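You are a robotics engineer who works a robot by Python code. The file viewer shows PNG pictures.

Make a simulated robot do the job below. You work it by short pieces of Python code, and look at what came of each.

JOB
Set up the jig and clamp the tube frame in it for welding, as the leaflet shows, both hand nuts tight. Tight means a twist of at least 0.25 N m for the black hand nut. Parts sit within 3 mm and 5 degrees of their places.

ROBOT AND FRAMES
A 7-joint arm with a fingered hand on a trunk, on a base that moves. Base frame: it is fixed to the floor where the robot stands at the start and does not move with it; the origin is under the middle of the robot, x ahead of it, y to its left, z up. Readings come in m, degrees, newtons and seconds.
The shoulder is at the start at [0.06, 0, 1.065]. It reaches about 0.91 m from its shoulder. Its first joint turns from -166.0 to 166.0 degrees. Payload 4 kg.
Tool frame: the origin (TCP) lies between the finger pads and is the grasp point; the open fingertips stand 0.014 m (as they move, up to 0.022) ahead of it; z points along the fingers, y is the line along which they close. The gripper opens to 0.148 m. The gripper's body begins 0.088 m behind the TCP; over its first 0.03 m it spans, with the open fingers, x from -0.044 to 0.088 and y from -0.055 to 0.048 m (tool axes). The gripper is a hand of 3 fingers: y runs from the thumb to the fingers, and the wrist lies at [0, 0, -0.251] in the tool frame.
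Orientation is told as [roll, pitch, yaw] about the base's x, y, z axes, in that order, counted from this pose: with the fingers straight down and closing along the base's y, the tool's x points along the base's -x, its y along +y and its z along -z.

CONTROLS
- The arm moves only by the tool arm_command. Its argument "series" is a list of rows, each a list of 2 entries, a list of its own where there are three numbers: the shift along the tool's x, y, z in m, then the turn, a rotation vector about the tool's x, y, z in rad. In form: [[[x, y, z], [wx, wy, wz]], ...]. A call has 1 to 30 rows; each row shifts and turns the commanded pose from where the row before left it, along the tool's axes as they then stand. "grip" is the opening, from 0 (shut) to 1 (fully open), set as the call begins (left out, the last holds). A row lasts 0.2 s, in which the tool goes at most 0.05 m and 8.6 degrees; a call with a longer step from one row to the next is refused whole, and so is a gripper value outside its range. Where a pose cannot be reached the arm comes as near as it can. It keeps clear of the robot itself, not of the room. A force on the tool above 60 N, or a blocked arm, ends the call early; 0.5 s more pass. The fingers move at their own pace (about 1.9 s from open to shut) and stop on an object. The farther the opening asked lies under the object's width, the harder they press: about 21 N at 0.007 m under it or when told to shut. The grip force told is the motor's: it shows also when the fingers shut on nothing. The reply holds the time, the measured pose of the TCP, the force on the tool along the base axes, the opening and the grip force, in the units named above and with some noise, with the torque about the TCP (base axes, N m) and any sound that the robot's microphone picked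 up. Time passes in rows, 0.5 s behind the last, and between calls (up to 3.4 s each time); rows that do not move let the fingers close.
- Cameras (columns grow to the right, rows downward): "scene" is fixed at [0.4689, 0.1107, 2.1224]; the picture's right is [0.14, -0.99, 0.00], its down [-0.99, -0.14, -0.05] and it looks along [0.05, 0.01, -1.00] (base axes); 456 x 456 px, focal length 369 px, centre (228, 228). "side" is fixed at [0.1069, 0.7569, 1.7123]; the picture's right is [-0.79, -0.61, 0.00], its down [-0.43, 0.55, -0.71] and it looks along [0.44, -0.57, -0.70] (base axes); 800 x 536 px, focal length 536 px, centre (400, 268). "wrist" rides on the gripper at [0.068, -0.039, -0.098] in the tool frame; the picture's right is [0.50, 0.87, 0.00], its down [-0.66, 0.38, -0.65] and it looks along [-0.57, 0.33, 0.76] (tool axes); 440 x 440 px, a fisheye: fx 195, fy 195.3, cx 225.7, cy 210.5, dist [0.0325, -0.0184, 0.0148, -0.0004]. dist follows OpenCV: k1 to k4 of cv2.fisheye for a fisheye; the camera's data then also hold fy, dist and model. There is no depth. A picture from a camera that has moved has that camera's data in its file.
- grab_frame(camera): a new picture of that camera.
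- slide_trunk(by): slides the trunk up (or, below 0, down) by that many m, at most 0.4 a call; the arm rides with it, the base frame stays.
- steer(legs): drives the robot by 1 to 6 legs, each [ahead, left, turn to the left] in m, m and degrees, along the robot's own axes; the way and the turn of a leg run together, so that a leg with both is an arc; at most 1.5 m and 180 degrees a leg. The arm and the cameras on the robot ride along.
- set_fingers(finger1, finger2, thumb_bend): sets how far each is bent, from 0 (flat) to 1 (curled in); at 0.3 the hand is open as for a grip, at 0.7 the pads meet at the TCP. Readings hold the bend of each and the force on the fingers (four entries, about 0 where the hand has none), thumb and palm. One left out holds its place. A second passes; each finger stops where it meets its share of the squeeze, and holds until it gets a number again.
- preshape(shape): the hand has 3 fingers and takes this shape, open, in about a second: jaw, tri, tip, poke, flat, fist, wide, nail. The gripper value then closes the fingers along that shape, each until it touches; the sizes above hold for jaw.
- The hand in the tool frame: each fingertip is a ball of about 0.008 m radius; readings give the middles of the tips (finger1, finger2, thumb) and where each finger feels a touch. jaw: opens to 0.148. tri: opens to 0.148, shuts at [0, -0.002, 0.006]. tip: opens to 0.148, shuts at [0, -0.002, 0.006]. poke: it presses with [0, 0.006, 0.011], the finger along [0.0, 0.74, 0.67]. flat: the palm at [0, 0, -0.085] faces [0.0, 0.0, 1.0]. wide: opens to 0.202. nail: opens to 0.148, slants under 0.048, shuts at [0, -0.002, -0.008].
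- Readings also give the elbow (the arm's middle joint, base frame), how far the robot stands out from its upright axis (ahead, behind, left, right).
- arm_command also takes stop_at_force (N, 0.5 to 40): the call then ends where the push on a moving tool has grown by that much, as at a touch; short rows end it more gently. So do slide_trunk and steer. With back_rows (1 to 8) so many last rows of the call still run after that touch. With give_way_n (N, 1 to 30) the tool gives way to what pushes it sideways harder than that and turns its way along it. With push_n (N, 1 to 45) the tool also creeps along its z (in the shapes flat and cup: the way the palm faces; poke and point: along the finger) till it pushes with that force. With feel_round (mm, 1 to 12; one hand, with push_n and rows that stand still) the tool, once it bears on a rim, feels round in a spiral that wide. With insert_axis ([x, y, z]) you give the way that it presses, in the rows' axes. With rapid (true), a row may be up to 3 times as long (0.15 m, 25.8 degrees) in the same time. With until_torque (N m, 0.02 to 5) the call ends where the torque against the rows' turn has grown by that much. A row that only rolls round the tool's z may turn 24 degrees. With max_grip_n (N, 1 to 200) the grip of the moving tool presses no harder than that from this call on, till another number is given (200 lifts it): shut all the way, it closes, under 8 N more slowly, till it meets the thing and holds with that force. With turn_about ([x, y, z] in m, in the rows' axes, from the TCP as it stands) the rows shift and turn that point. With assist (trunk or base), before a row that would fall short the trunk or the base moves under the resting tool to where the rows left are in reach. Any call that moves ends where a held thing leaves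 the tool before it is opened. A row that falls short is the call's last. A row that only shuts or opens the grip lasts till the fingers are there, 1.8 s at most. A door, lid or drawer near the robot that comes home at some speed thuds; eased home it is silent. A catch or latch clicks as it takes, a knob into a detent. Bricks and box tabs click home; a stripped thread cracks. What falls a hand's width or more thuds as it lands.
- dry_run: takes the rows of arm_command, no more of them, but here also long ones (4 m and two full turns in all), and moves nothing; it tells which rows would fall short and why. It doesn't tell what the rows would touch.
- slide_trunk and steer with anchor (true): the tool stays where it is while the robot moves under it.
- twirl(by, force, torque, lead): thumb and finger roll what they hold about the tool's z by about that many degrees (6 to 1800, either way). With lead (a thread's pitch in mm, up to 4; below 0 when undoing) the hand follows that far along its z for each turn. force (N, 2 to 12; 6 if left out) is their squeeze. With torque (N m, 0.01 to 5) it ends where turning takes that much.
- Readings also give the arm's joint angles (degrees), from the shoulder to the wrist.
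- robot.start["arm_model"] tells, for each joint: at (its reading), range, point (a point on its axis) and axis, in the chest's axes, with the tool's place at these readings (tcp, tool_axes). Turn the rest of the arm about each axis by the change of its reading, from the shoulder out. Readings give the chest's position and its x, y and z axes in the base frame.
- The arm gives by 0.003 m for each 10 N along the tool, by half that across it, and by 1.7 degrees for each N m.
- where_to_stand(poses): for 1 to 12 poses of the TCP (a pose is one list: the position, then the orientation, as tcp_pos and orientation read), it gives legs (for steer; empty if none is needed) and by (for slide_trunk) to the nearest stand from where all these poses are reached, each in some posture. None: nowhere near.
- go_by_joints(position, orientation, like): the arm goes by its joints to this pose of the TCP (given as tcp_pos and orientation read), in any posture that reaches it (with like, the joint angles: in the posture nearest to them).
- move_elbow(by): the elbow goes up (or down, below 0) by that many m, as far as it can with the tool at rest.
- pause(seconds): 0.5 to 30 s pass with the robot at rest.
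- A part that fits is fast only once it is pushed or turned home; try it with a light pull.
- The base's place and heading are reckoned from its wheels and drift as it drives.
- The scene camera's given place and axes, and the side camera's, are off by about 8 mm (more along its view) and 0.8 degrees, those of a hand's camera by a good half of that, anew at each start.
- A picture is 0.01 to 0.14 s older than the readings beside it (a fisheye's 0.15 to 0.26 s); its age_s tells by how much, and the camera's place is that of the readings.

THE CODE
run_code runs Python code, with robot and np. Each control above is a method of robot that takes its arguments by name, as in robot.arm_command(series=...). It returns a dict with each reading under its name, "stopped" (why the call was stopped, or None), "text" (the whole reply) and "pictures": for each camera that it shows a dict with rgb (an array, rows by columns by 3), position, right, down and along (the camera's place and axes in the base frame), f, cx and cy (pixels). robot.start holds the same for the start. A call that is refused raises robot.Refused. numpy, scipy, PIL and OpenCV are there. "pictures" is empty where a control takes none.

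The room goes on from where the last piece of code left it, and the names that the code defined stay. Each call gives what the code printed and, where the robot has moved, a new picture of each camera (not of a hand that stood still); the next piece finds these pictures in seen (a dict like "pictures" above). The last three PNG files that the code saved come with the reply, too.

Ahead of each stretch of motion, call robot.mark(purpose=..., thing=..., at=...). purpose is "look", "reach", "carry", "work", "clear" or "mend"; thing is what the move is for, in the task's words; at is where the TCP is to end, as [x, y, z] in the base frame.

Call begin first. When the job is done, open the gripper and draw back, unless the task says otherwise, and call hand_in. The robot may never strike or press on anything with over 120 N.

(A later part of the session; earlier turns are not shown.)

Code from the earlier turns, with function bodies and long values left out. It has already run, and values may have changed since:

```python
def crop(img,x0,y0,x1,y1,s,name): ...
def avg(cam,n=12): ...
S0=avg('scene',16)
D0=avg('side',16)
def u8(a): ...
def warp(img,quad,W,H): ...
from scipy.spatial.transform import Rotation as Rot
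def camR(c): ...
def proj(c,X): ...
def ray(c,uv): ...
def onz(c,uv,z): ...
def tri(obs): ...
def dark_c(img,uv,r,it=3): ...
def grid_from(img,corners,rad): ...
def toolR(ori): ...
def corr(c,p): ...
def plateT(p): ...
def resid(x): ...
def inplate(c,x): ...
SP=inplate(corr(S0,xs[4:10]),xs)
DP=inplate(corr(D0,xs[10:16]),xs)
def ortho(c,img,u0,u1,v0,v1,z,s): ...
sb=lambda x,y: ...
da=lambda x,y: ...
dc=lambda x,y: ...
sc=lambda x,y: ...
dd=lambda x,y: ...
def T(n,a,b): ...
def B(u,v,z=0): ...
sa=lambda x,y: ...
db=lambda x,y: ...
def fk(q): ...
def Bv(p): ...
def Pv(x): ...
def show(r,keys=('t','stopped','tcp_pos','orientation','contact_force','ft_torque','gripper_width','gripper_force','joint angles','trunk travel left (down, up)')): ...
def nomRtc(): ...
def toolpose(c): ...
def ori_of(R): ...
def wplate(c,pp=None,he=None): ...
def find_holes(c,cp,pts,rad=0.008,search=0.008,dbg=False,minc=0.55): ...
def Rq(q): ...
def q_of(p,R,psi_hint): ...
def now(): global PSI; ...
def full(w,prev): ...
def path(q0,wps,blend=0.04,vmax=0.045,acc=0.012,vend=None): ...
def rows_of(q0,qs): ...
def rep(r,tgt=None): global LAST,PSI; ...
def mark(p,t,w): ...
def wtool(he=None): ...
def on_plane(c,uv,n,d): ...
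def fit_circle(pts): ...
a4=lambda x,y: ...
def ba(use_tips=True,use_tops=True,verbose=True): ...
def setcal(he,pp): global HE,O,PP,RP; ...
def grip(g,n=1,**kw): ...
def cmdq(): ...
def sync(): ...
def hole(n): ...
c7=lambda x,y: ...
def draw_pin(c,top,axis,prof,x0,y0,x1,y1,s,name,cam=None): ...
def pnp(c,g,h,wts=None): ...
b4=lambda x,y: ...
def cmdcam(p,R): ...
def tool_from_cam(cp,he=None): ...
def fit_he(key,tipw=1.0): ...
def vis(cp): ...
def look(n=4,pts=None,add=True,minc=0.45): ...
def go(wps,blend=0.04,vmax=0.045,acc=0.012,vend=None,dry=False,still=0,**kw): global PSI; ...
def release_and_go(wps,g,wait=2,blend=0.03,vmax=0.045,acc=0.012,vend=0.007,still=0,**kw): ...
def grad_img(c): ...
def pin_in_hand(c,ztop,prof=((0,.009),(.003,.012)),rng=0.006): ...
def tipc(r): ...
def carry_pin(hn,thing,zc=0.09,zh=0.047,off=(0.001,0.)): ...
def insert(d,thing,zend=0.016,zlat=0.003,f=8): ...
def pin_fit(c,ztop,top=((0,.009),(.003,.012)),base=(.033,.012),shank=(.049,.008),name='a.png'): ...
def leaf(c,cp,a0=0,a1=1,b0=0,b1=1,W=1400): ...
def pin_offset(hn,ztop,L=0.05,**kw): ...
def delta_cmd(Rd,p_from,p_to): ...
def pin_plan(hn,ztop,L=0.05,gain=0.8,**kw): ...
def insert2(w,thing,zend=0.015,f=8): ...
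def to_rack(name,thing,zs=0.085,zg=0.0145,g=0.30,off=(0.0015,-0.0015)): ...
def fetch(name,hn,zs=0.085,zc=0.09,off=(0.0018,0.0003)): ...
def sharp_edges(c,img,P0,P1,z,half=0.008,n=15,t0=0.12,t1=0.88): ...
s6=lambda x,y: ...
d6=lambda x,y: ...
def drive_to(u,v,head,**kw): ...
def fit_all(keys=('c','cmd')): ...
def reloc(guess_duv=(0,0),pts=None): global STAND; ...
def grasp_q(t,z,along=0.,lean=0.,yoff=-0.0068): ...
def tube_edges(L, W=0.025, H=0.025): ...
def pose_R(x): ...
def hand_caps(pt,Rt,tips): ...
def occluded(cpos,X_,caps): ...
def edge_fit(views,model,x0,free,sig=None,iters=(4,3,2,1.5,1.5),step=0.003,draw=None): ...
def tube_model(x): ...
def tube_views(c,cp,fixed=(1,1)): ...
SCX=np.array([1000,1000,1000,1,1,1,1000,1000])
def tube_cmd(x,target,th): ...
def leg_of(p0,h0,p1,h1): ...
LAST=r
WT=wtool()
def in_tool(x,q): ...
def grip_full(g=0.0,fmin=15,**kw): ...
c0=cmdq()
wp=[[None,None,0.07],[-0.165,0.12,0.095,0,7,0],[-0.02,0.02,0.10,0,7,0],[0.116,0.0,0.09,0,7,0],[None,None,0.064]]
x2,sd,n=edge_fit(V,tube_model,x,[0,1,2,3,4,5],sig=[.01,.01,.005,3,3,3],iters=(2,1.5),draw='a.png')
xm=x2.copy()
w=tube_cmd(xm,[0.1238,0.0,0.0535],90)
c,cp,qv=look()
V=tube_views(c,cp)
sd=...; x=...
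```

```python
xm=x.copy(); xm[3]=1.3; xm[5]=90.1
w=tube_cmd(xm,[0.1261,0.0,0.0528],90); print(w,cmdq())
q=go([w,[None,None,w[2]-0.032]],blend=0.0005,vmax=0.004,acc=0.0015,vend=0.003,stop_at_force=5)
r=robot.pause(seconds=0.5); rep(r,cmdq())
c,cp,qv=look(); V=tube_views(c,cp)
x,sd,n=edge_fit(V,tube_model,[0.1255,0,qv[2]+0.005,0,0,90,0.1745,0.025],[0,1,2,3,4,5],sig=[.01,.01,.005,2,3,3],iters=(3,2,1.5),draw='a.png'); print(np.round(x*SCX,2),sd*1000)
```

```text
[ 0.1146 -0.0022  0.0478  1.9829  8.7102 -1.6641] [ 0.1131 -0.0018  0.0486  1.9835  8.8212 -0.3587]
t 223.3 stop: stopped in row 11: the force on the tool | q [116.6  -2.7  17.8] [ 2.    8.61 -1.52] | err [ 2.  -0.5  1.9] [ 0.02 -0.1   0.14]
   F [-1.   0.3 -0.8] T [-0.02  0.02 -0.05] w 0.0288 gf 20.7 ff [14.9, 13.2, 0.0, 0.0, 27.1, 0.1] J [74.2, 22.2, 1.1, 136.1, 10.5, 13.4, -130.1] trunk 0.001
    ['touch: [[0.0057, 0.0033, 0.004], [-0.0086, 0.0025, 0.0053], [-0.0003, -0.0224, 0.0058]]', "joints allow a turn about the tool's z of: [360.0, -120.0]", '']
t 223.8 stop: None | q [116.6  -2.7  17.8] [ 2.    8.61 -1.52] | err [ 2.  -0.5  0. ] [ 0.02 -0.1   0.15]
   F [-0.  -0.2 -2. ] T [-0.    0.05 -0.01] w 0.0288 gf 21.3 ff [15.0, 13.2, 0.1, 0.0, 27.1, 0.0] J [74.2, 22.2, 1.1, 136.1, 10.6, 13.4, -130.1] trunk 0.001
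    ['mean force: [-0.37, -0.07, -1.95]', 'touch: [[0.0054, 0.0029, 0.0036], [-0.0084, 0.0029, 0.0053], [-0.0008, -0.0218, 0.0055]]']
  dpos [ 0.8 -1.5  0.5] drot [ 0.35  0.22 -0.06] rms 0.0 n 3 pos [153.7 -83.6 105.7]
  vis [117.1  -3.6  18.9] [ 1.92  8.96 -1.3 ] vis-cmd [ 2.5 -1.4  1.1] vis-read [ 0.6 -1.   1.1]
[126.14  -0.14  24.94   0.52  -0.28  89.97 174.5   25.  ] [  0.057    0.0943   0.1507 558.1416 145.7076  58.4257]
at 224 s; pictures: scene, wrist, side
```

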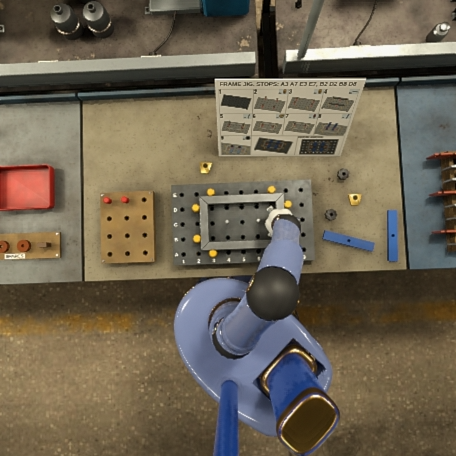

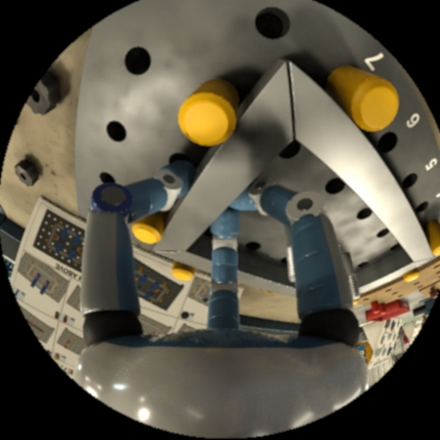

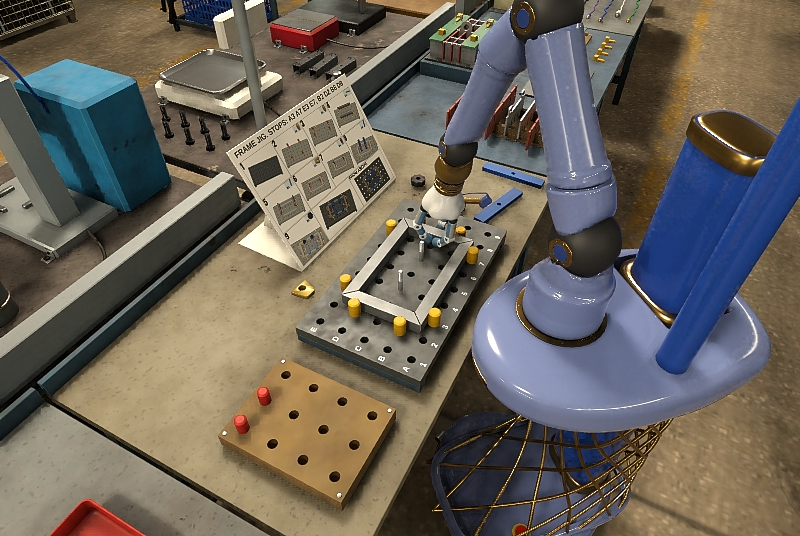

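```python
def brass_model(x):
    # x: u,v,z of the hole's top, roll,pitch,yaw (local +y = toward the wide side), wide, narrow, depth, hole-to-wide, hole radius
    R=pose_R(x); a,b,d,e,r_=x[6:11]
    P_=[(-a/2,e,0),(a/2,e,0),(b/2,e-d,0),(-b/2,e-d,0)]; E=[(P_[i],P_[(i+1)%4]) for i in range(4)]
    t=np.linspace(0,2*np.pi,9); k=1/np.cos(np.pi/8)**0.6
    E+=[((k*r_*np.cos(p),k*r_*np.sin(p),0),(k*r_*np.cos(q_),k*r_*np.sin(q_),0)) for p,q_ in zip(t[:-1],t[1:])]
    return [(x[:3]+R@np.array(p),x[:3]+R@np.array(q_)) for p,q_ in E]
SCB=np.array([1000,1000,1000,1,1,1,1000,1000,1000,1000,1000])
BR={}
for nm,x0 in [('R',[0.3897,0.0706,-0.03,0,0,-2.6]),('L',[-0.1189,0.2037,-0.03,0,0,-7])]:
    xx,sd,n=edge_fit([(SP,S0['rgb'],[],0.4),(DP,D0['rgb'],[],0.4)],brass_model,x0+[.043,.026,.038,.0125,.008],[0,1,5,6,7,8,9],iters=(1.2,1.0,1.0),step=0.002); print(nm,np.round(xx*SCB,1)); BR[nm]=xx
def brass_grasp(x,z):
    h=np.radians(x[5]); n=np.array([-np.sin(h),np.cos(h)]); p=x[:2]+n*0.0065; return [p[0],p[1],z,x[5]-30,0,0]
w=brass_grasp(BR['R'],0.002)
wp=[[None,None,0.08,None,4,0],[w[0]-0.02,w[1]-0.005,0.07,w[3],0,0],w]
mark('reach','brass piece',[w[0],w[1],-0.025])
q=release_and_go(wp,0.40,wait=2,blend=[0.03,0.04],vend=0.008,still=2)
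c=avg('wrist',6); cp=wplate(c); V=tube_views(c,cp,fixed=(0,0))
xx,sd,n=edge_fit(V,brass_model,BR['R'],[0,1,5],iters=(6,4,3),step=0.002); 
xx,sd,n=edge_fit(V,brass_model,xx,[0,1,5,6,7,8,9,10],iters=(3,2,1.5),step=0.002,draw='a.png'); print(np.round(xx*SCB,1))
```

```text
R [388.8  70.3 -30.    0.    0.   -2.9  43.8  26.1  38.   12.2   8. ]
L [-119.5  203.4  -30.     0.     0.    -6.4   45.6   24.3   36.8   10.9    8. ]
t 228.3 stop: None | q [390.3  74.4   2.8] [-33.04  -0.22   0.26] | err [ 1.2 -2.3  0.8] [-0.13 -0.22  0.26]
   F [ 0.2 -0.   0.4] T [ 0.01  0.01 -0.01] w 0.059 gf 0.0 ff [0.1, 0.1, 0.0, 0.0, 0.0, 0.0] J [85.8, 56.6, -12.1, 70.0, 12.4, 55.0, -111.7] trunk 0.001
    ['mean force: [0.57, 0.01, 0.17]', "joints allow a turn about the tool's z of: [310.0, -90.0]"]
[388.4  71.9 -30.    0.    0.   -2.5  43.4  25.9  37.6  11.8   8.3]
at 228 s; pictures: scene, wrist, side, a.png
```

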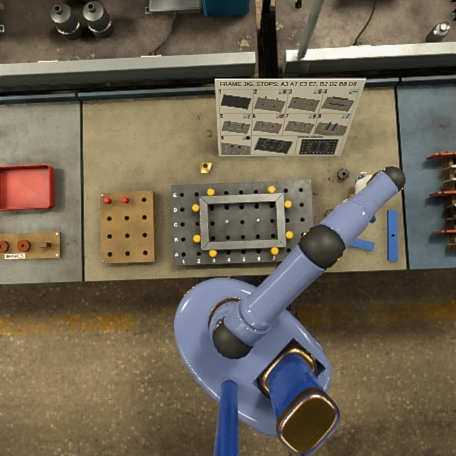

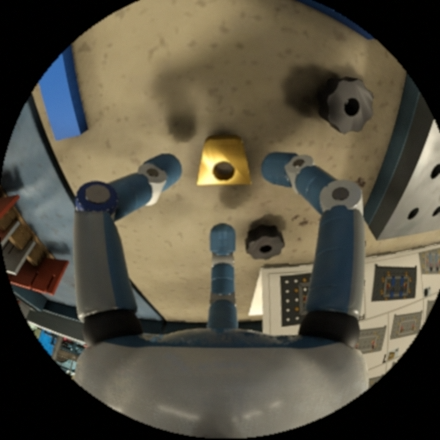

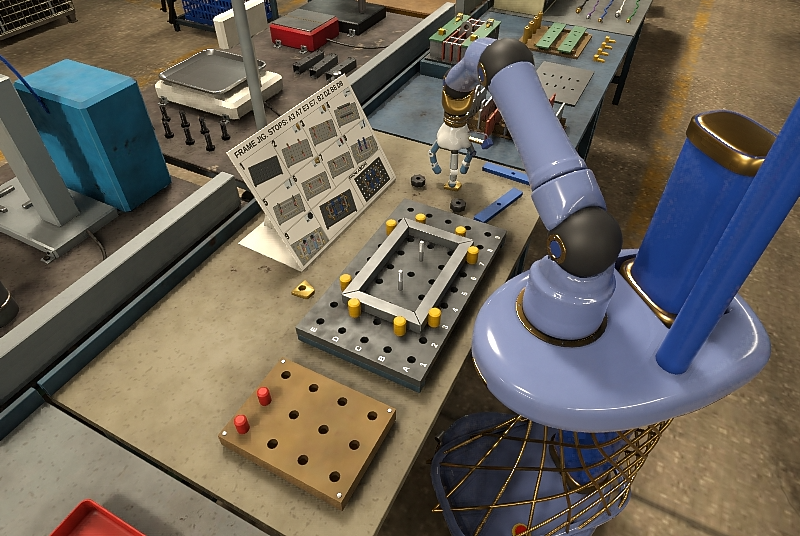

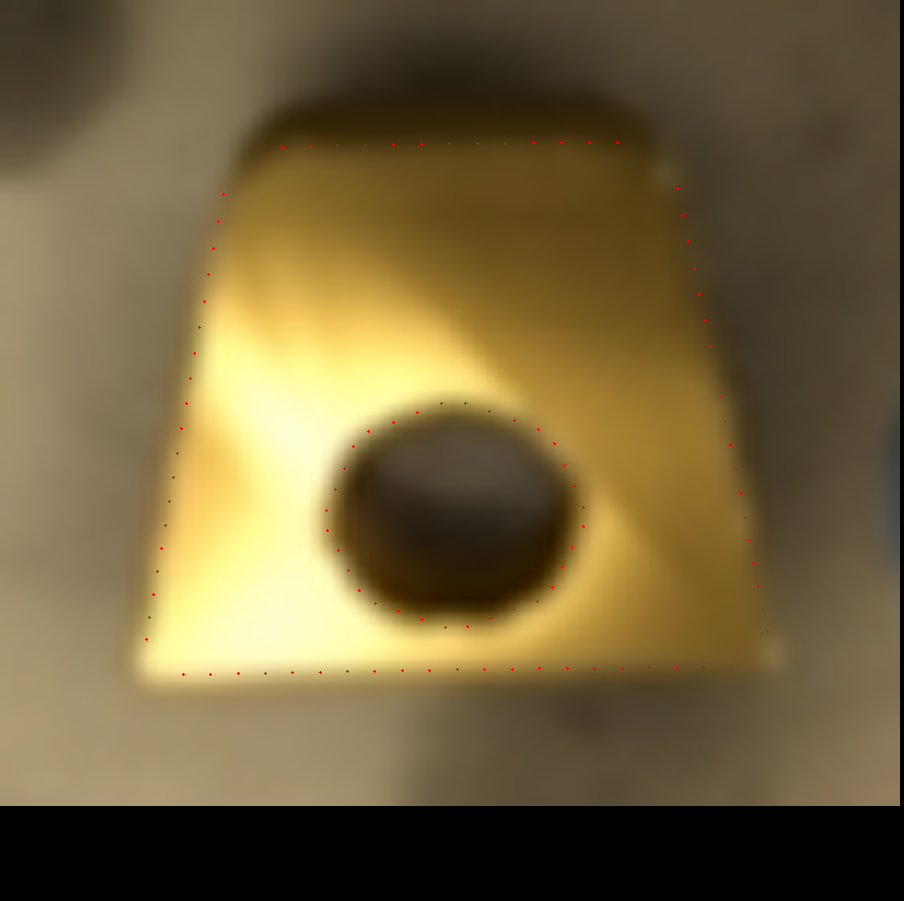

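```python
BRM=[.0437,.026,.038,.012,.0083]
c0=cmdq(); tg=brass_grasp(xx,0); m=now(); w=[c0[0]+tg[0]-m[0],c0[1]+tg[1]-m[1],-0.0285,c0[3]+tg[3]-m[3]]
mark('reach','brass piece',[w[0],w[1],-0.025])
q=go([[w[0],w[1],-0.01,w[3]],w],blend=0.004,vmax=0.005,acc=0.005,stop_at_force=3)
c=avg('wrist',3); crop(u8(c['rgb']),130,110,320,280,6,'a.png')
```

```text
t 230.5 stop: stopped in row 7: the force on the tool  | q [389.1  80.4 -23.6] [-32.49  -0.09   0.29] | err [ 1.6 -0.3  4.9] [-0.11 -0.09  0.29]
   F [ 0.1 -0.5  0.9] T [ 0.05 -0.03 -0.01] w 0.0588 gf 0.0 ff [0.3, 1.2, 0.0, 0.0, 0.0, 0.1] J [85.8, 59.8, -11.4, 68.6, 12.5, 53.1, -111.6] trunk 0.001
    ['touch: [-, [-0.0329, 0.0158, 0.0153], -]', "joints allow a turn about the tool's z of: [310.0, -90.0]", '']
at 230 s; pictures: scene, wrist, side, a.png
```

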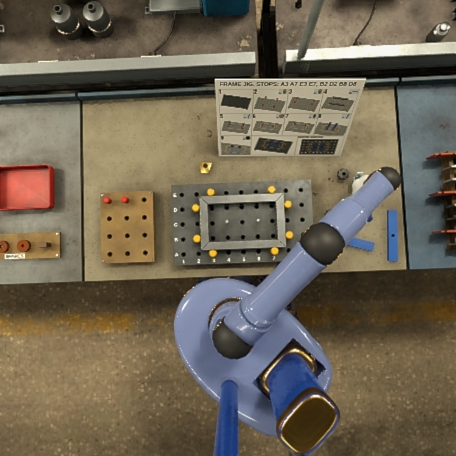

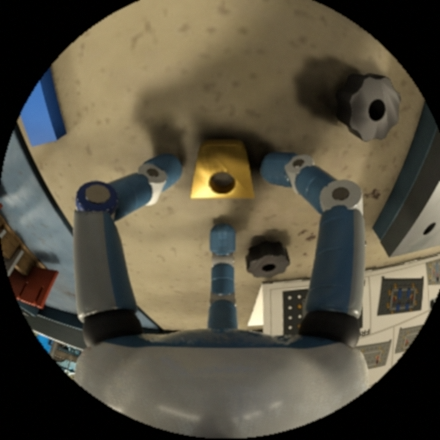

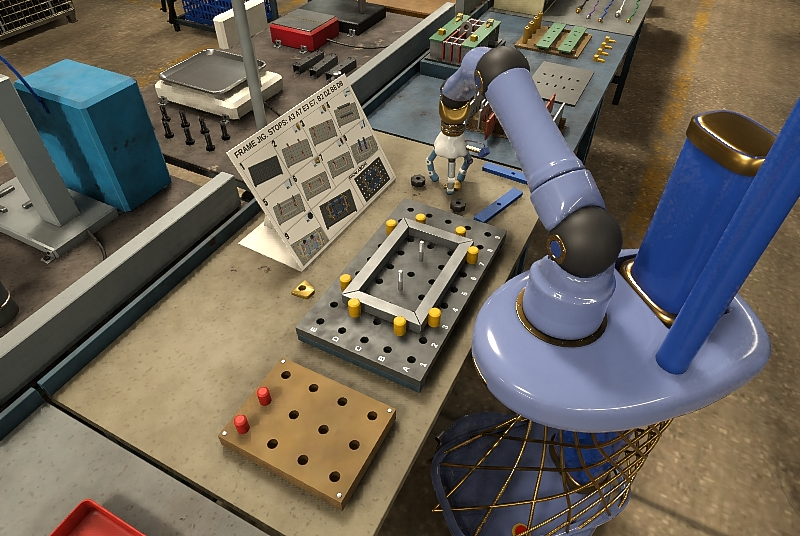

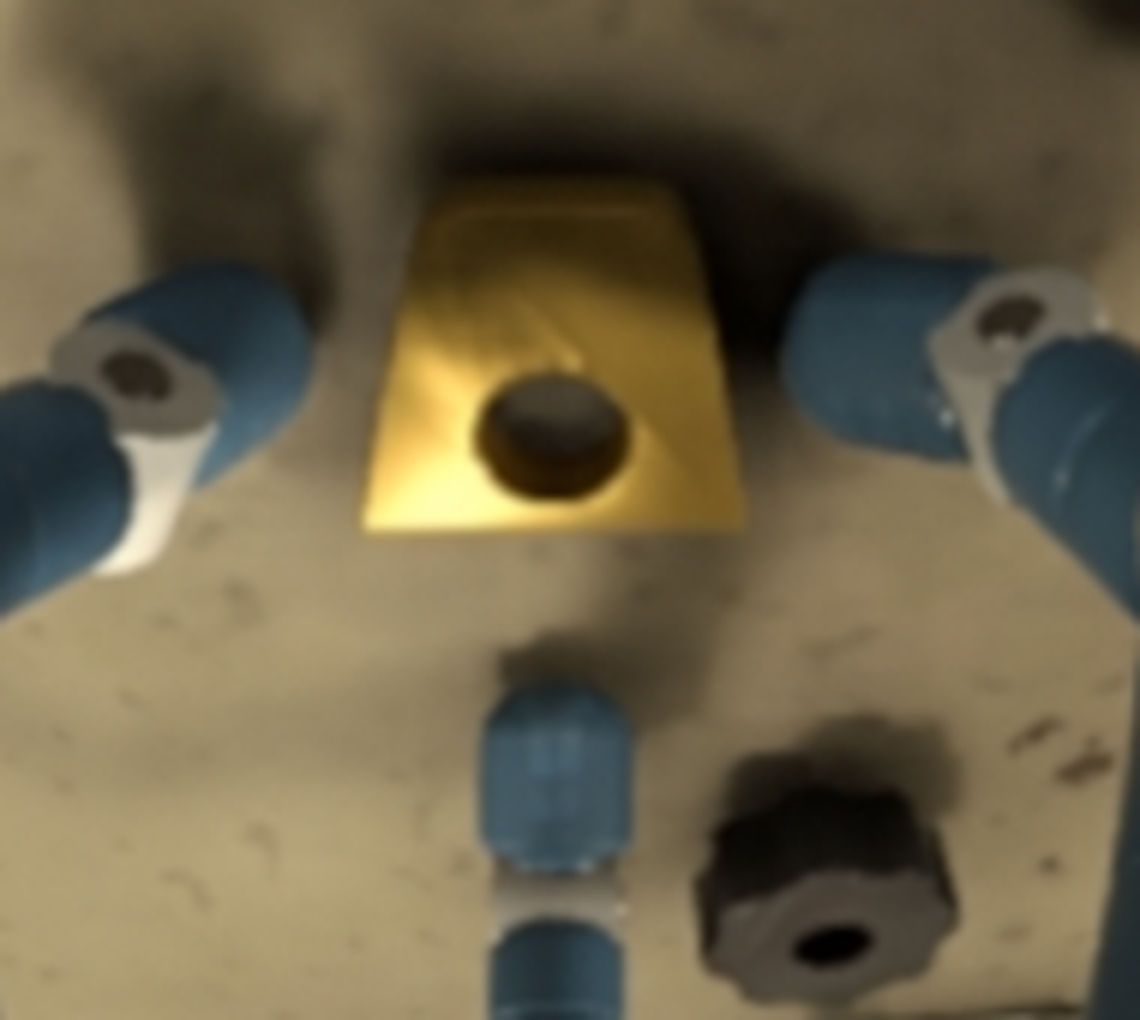

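```python
def brass_in_tool(c,ztop=0.0053,x0=None,draw=None,free=[0,1,5]):
    # a frame with z up: tool frame turned half a turn about its y
    F=np.diag([-1,1,-1.]); cam=dict(WT); cam['position']=F@WT['position']
    for k in('right','down','along'): cam[k]=F@WT[k]
    caps,_=hand_caps(np.zeros(3),F,LAST['fingertips']); caps=[(a,b,0.0105) for a,b,_ in caps]
    x0=[-0.0056,-0.0032,-ztop,0,0,-60]+BRM if x0 is None else x0
    x,sd,n=edge_fit([(cam,c['rgb'],caps,0.4)],brass_model,x0,free,iters=(6,4,3,2,1.5),step=0.002,draw=draw); return x
print(np.round(brass_in_tool(c)*SCB,1))
mark('reach','brass piece',cmdq())
r=robot.set_fingers(finger1=0.605,thumb_bend=0.605,finger2=0.43); rep(r,cmdq()); print(r['bend'],np.array(r['fingertips'])*1000)
c=avg('wrist',3); xb=brass_in_tool(c,draw='b.png'); print(np.round(xb*SCB,1)); crop(u8(c['rgb']),130,110,320,280,6,'a.png')
```

```text
[ -8.6  -4.4  -5.3   0.    0.  -60.7  43.7  26.   38.   12.    8.3]
t 231.7 stop: None | q [390.3  80.8 -22.7] [-32.53  -0.2    0.33] | err [2.8 0.  0.8] [-0.15 -0.2   0.33]
   F [-0.2 -0.7  0.2] T [-0.06  0.    0.01] w 0.0321 gf 6.6 ff [6.8, 0.0, 0.0, 0.1, 6.6, 0.0] J [85.8, 59.7, -11.5, 68.6, 12.5, 53.2, -111.6] trunk 0.001
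    ['mean force: [-0.5, 0.23, 1.74]', 'touch: [[0.0189, 0.0106, 0.0063], -, [0.0013, -0.022, 0.0071]]']
[0.6, 0.42, 0.6] [[ 22.7  13.6   6.2]
 [-50.6  30.2   4.6]
 [  0.4 -26.6   5.6]]
[ -6.8  -3.7  -5.3   0.    0.  -62.2  43.7  26.   38.   12.    8.3]
at 232 s; pictures: scene, wrist, side, b.png, a.png
```

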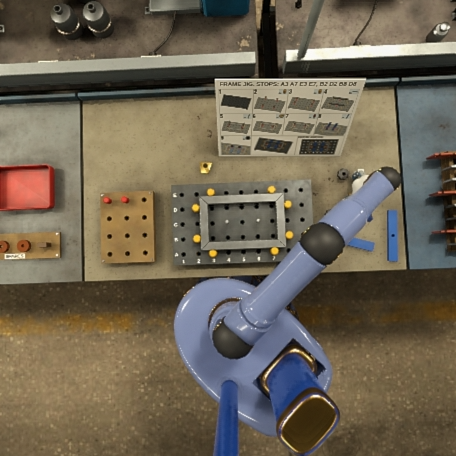

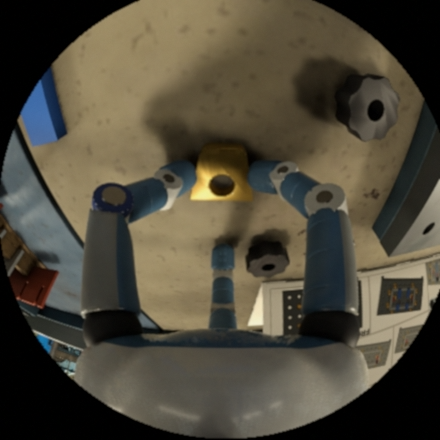

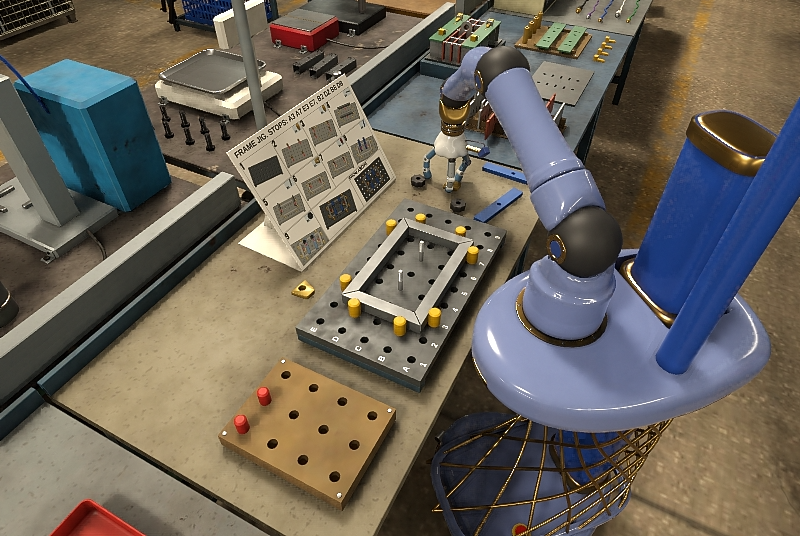

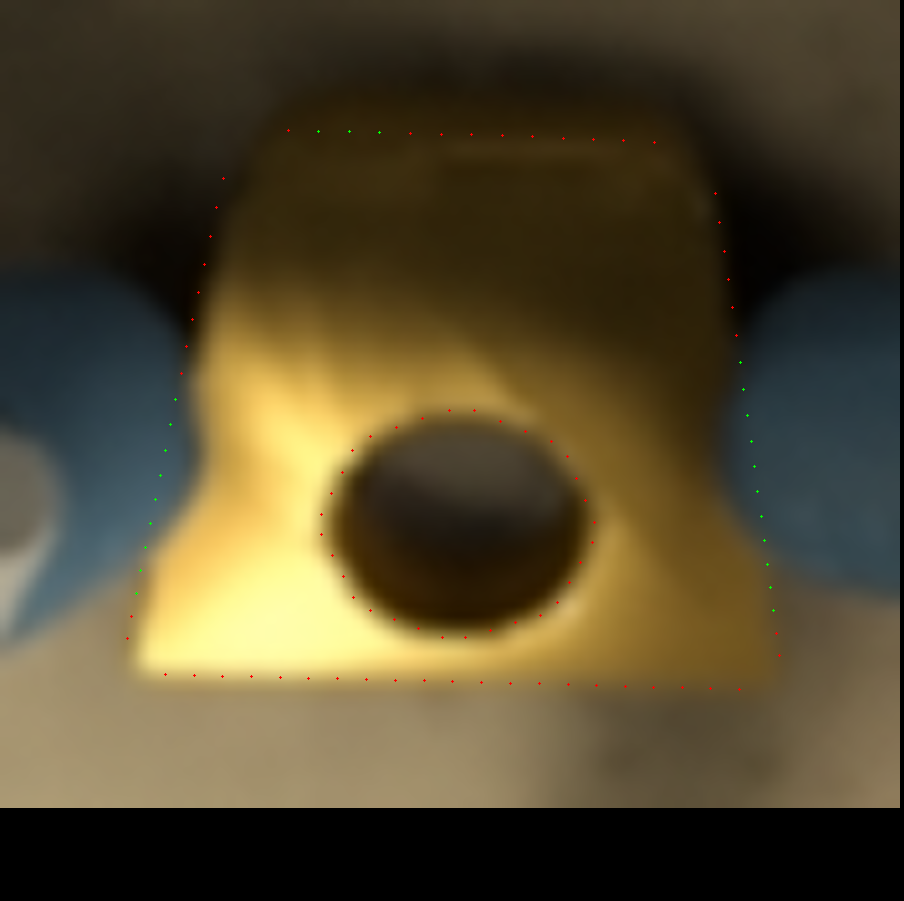

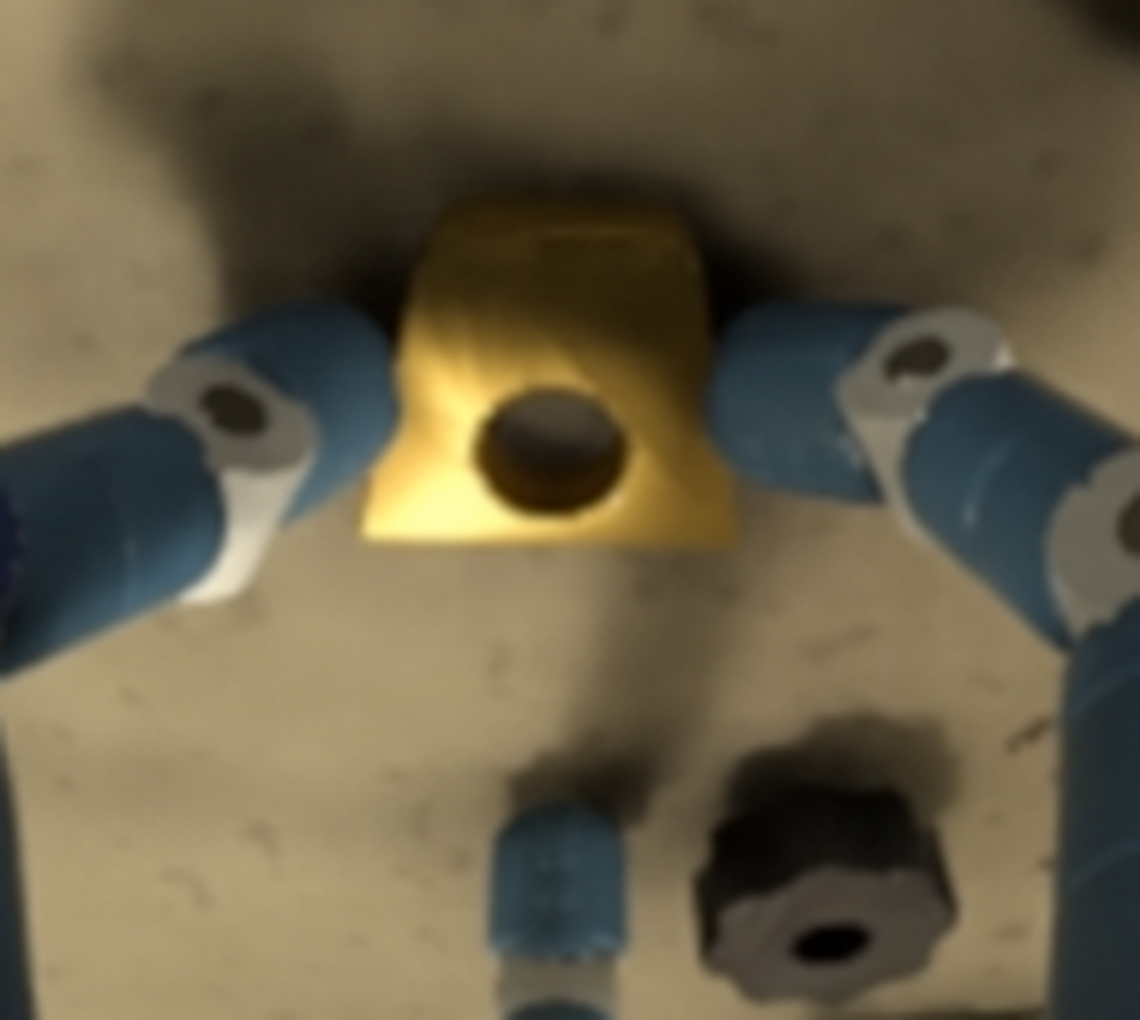

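```python
r=robot.set_fingers(finger1=0.617,thumb_bend=0.617); rep(r,cmdq()); print(r['bend'],np.array(r['fingertips'])*1000)
c0=cmdq(); mark('carry','brass piece',[0.107,0,0.016])
q=go([[None,None,c0[2]+0.012]],vmax=0.005,acc=0.004,still=1)
c=avg('wrist',3); xb=brass_in_tool(c,ztop=0.0065,draw='b.png',free=[0,1,2,3,5]); print(np.round(xb*SCB,1)); crop(u8(c['rgb']),130,110,320,280,6,'a.png')
D_=avg('side',3); crop(u8(D_['rgb']),415,140,495,210,12,'c.png')
```

```text
t 232.5 stop: None | q [390.5  80.9 -22.2] [-32.53  -0.19   0.35] | err [3.  0.2 1.3] [-0.15 -0.19  0.35]
   F [-0.   0.9  2.6] T [0.   0.06 0.  ] w 0.0311 gf 10.9 ff [11.5, 0.0, 0.1, 0.1, 9.3, 0.0] J [85.8, 59.7, -11.5, 68.5, 12.5, 53.3, -111.6] trunk 0.001
    ['mean force: [-0.27, -0.01, 1.51]', 'touch: [[0.0195, 0.0113, 0.009], -, [0.001, -0.0205, 0.007]]']
[0.59, 0.43, 0.61] [[ 23.1  15.4   7. ]
 [-49.9  29.2   5.3]
 [ -0.3 -25.7   6.8]]
t 233.5 stop: None | q [389.8  78.5  -9.7] [-32.5   -0.16   0.28] | err [ 2.2 -2.2  1.9] [-0.11 -0.16  0.28]
   F [-0.6 -0.5 -0.2] T [ 0.   -0.04  0.  ] w 0.0312 gf 8.4 ff [8.9, 0.0, 0.0, 0.1, 8.8, 0.0] J [85.8, 58.3, -11.6, 69.1, 12.3, 54.1, -111.6] trunk 0.001
    ['touch: [[0.0219, 0.0102, 0.0064], -, [0.0016, -0.0199, 0.0067]]', "joints allow a turn about the tool's z of: [310.0, -90.0]"]
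[ -5.1  -1.1  -9.5  -0.9   0.  -58.2  43.7  26.   38.   12.    8.3]
at 234 s; pictures: scene, wrist, side, b.png, a.png, c.png
```

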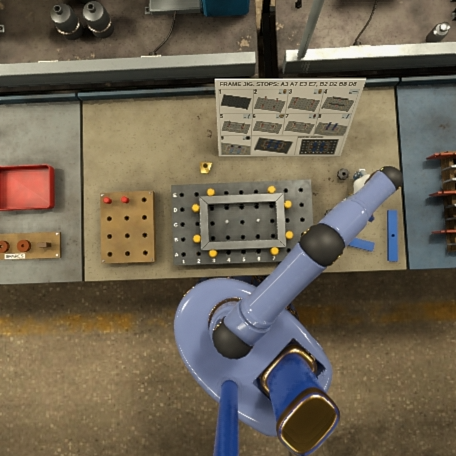

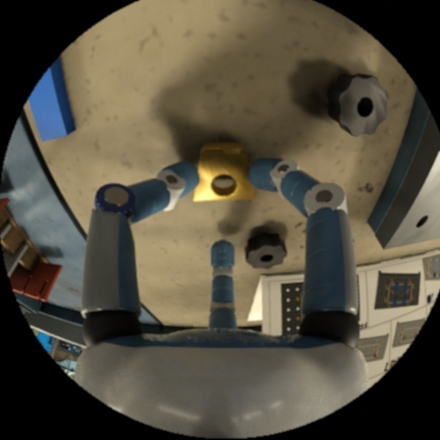

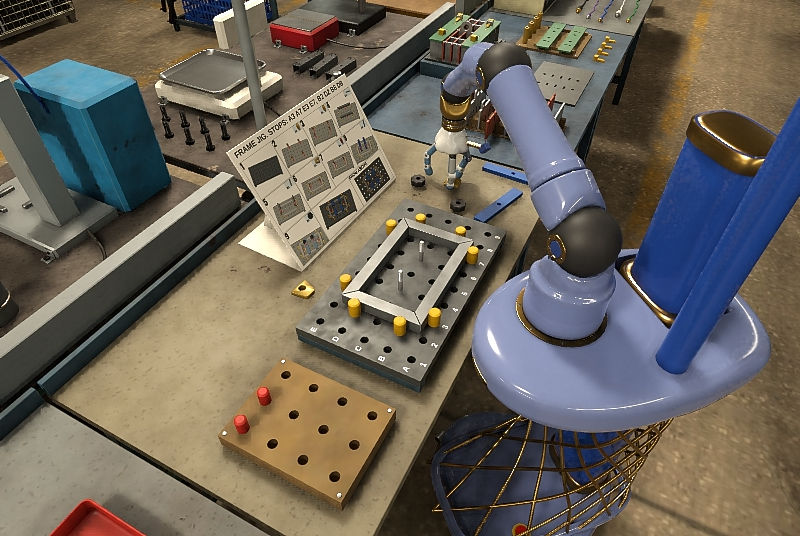

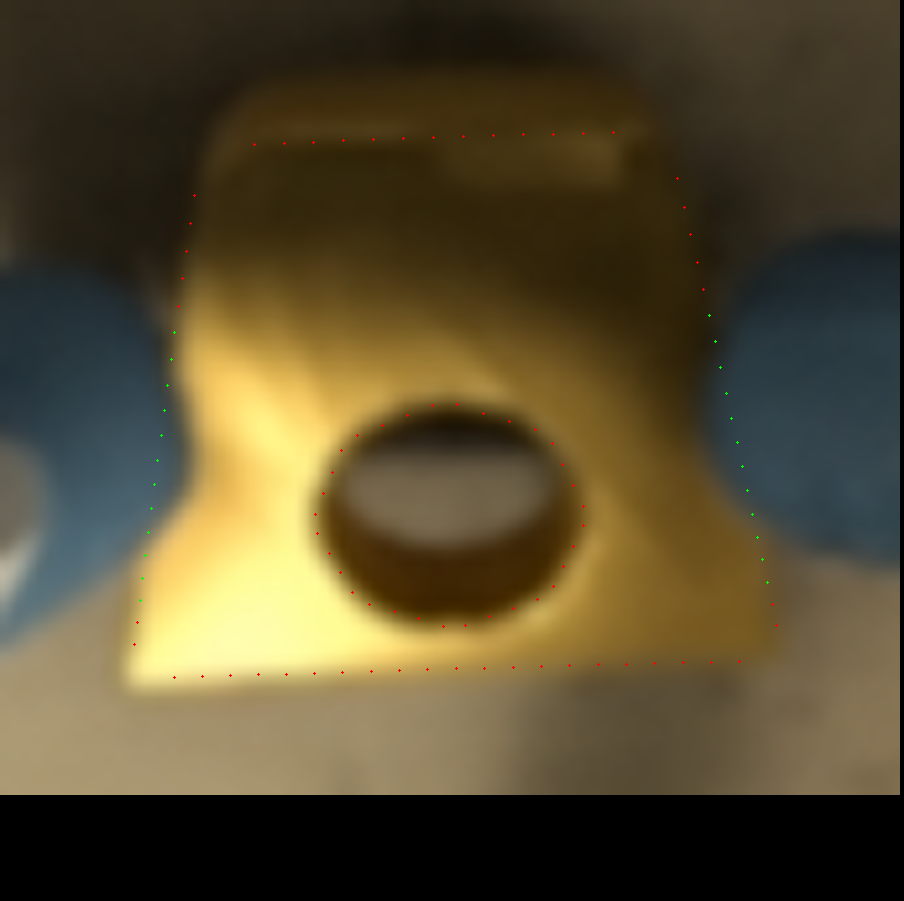

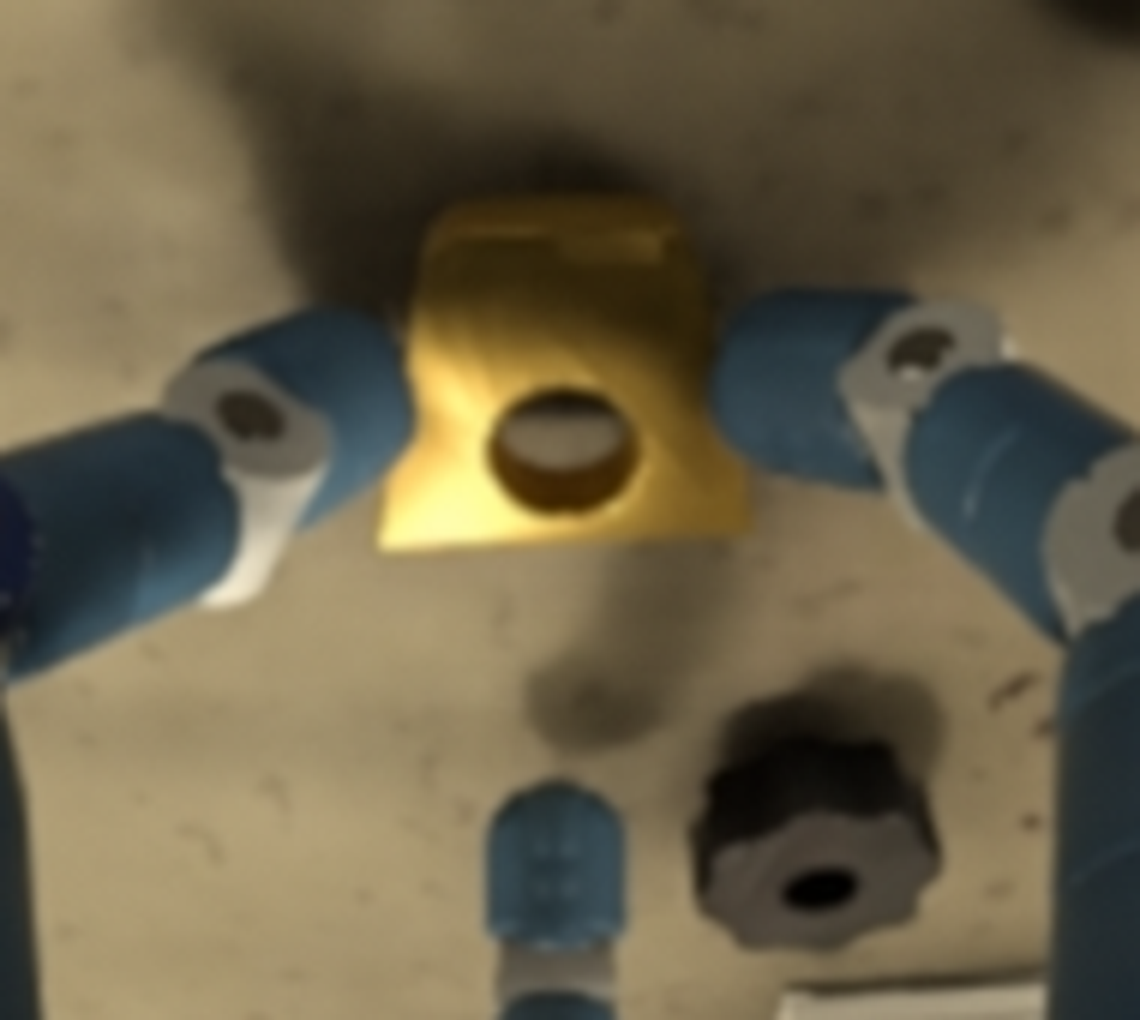

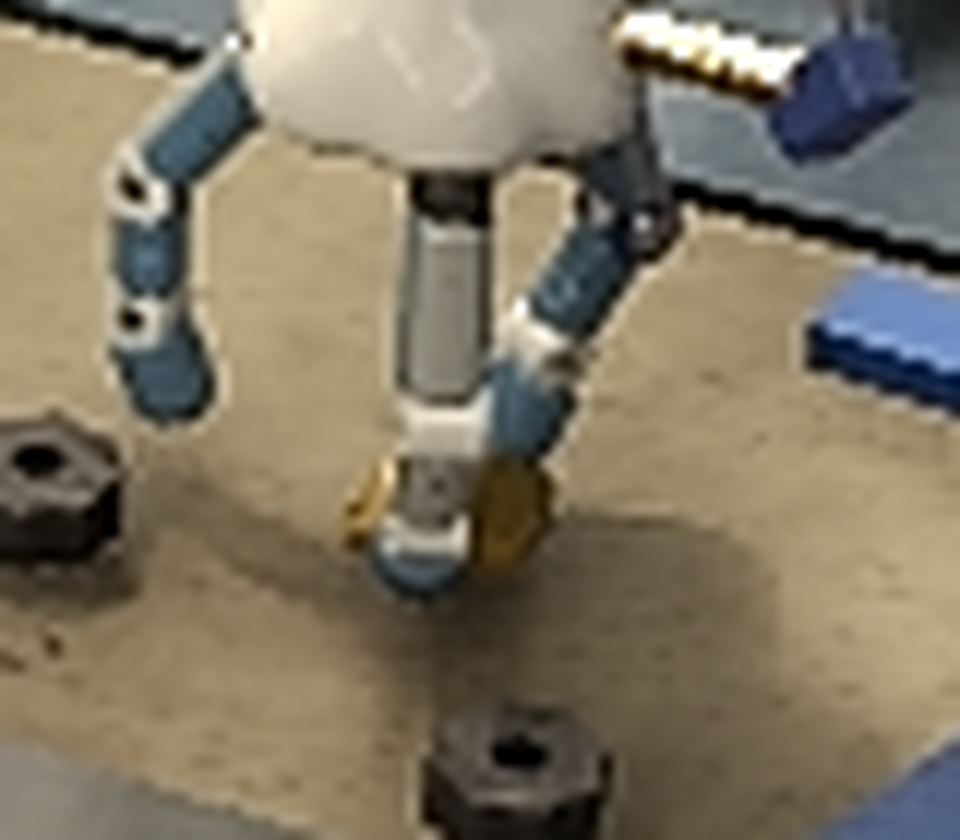

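```python
wp=[[None,None,0.07],[0.15,0.01,0.078,-118,0,0],[0.101,0.0,0.072,-121.8,0,0],[None,None,0.052]]
mark('carry','brass piece',[0.105,0,0.017])
q=go(wp,blend=[0.04,0.04,0.012],vmax=0.036,acc=0.007,vend=0.005,still=2)
c,cp,qv=look()
def brass_views(c,cp):
    V=tube_views(c,cp,fixed=(1,0)); pt,Rt=tool_from_cam(cp); caps,_=hand_caps(pt,Rt,LAST['fingertips']); caps=[(a,b,0.0105) for a,b,_ in caps]
    V[0]=(cp,c['rgb'],caps,0.4); return V
def brass_now(c,cp,zt=0.008,draw='a.png'):
    xb=brass_in_tool(c,ztop=zt,free=[0,1,5]); pt,Rt=tool_from_cam(cp); F=np.diag([-1,1,-1.])
    p=pt+Rt@F@xb[:3]; e=Rot.from_matrix(Rt@F@pose_R(xb)).as_euler('xyz',degrees=True); x0=np.r_[p,e,BRM]; print('  in tool',np.round(xb*SCB,1)[:6],'plate',np.round(x0*SCB,1)[:6])
    x,sd,n=edge_fit(brass_views(c,cp),brass_model,x0,[0,1,2,3,4,5],sig=[.003,.003,.002,3,2,3],iters=(2.5,2,1.5),step=0.0015,draw=draw); print('  fit',np.round(x*SCB,1)[:6],np.round(sd*SCB[:6],2),n); return x0,x
x0,x=brass_now(c,cp)
```

```text
t 238.4 stop: None | q [102.3  -0.7  51.4] [-121.59   -0.08    0.1 ] | err [ 1.3 -0.7 -0.6] [ 0.21 -0.08  0.1 ]
   F [ 0.6  0.7 -0.4] T [-0.02  0.01  0.03] w 0.0314 gf 9.0 ff [8.8, 0.0, 0.0, 0.0, 8.8, 0.1] J [40.4, 23.2, -32.4, 128.7, 22.5, 33.6, -13.0] trunk 0.001
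    ['mean force: [0.43, -0.02, -0.55]', 'touch: [[0.0213, 0.0096, 0.007], -, [0.0021, -0.02, 0.0076]]', "joints allow a turn about the tool's z of: [220.0, -240.0]"]
  dpos [ -8.9 -24.2   4.8] drot [ 9.41 -3.26 -0.04] rms 0.12 n 3 pos [ 17.5 -20.8 153.7]
  vis [98.8 -9.4 61.3] [-121.62    9.33   -3.17] vis-cmd [-2.2 -9.4  9.3] vis-read [-3.5 -8.7  9.9]
  in tool [ -6.   -1.1  -8.    0.    0.  -56.9] plate [ 93.5  -5.9  53.5   3.4   9.2 -88.3]
  fit [ 94.7  -5.6  51.8   4.8   7.3 -89.5] [0.26 0.09 0.37 0.52 0.67 0.35] [96, 59]
at 238 s; pictures: scene, wrist, side, a.png
```

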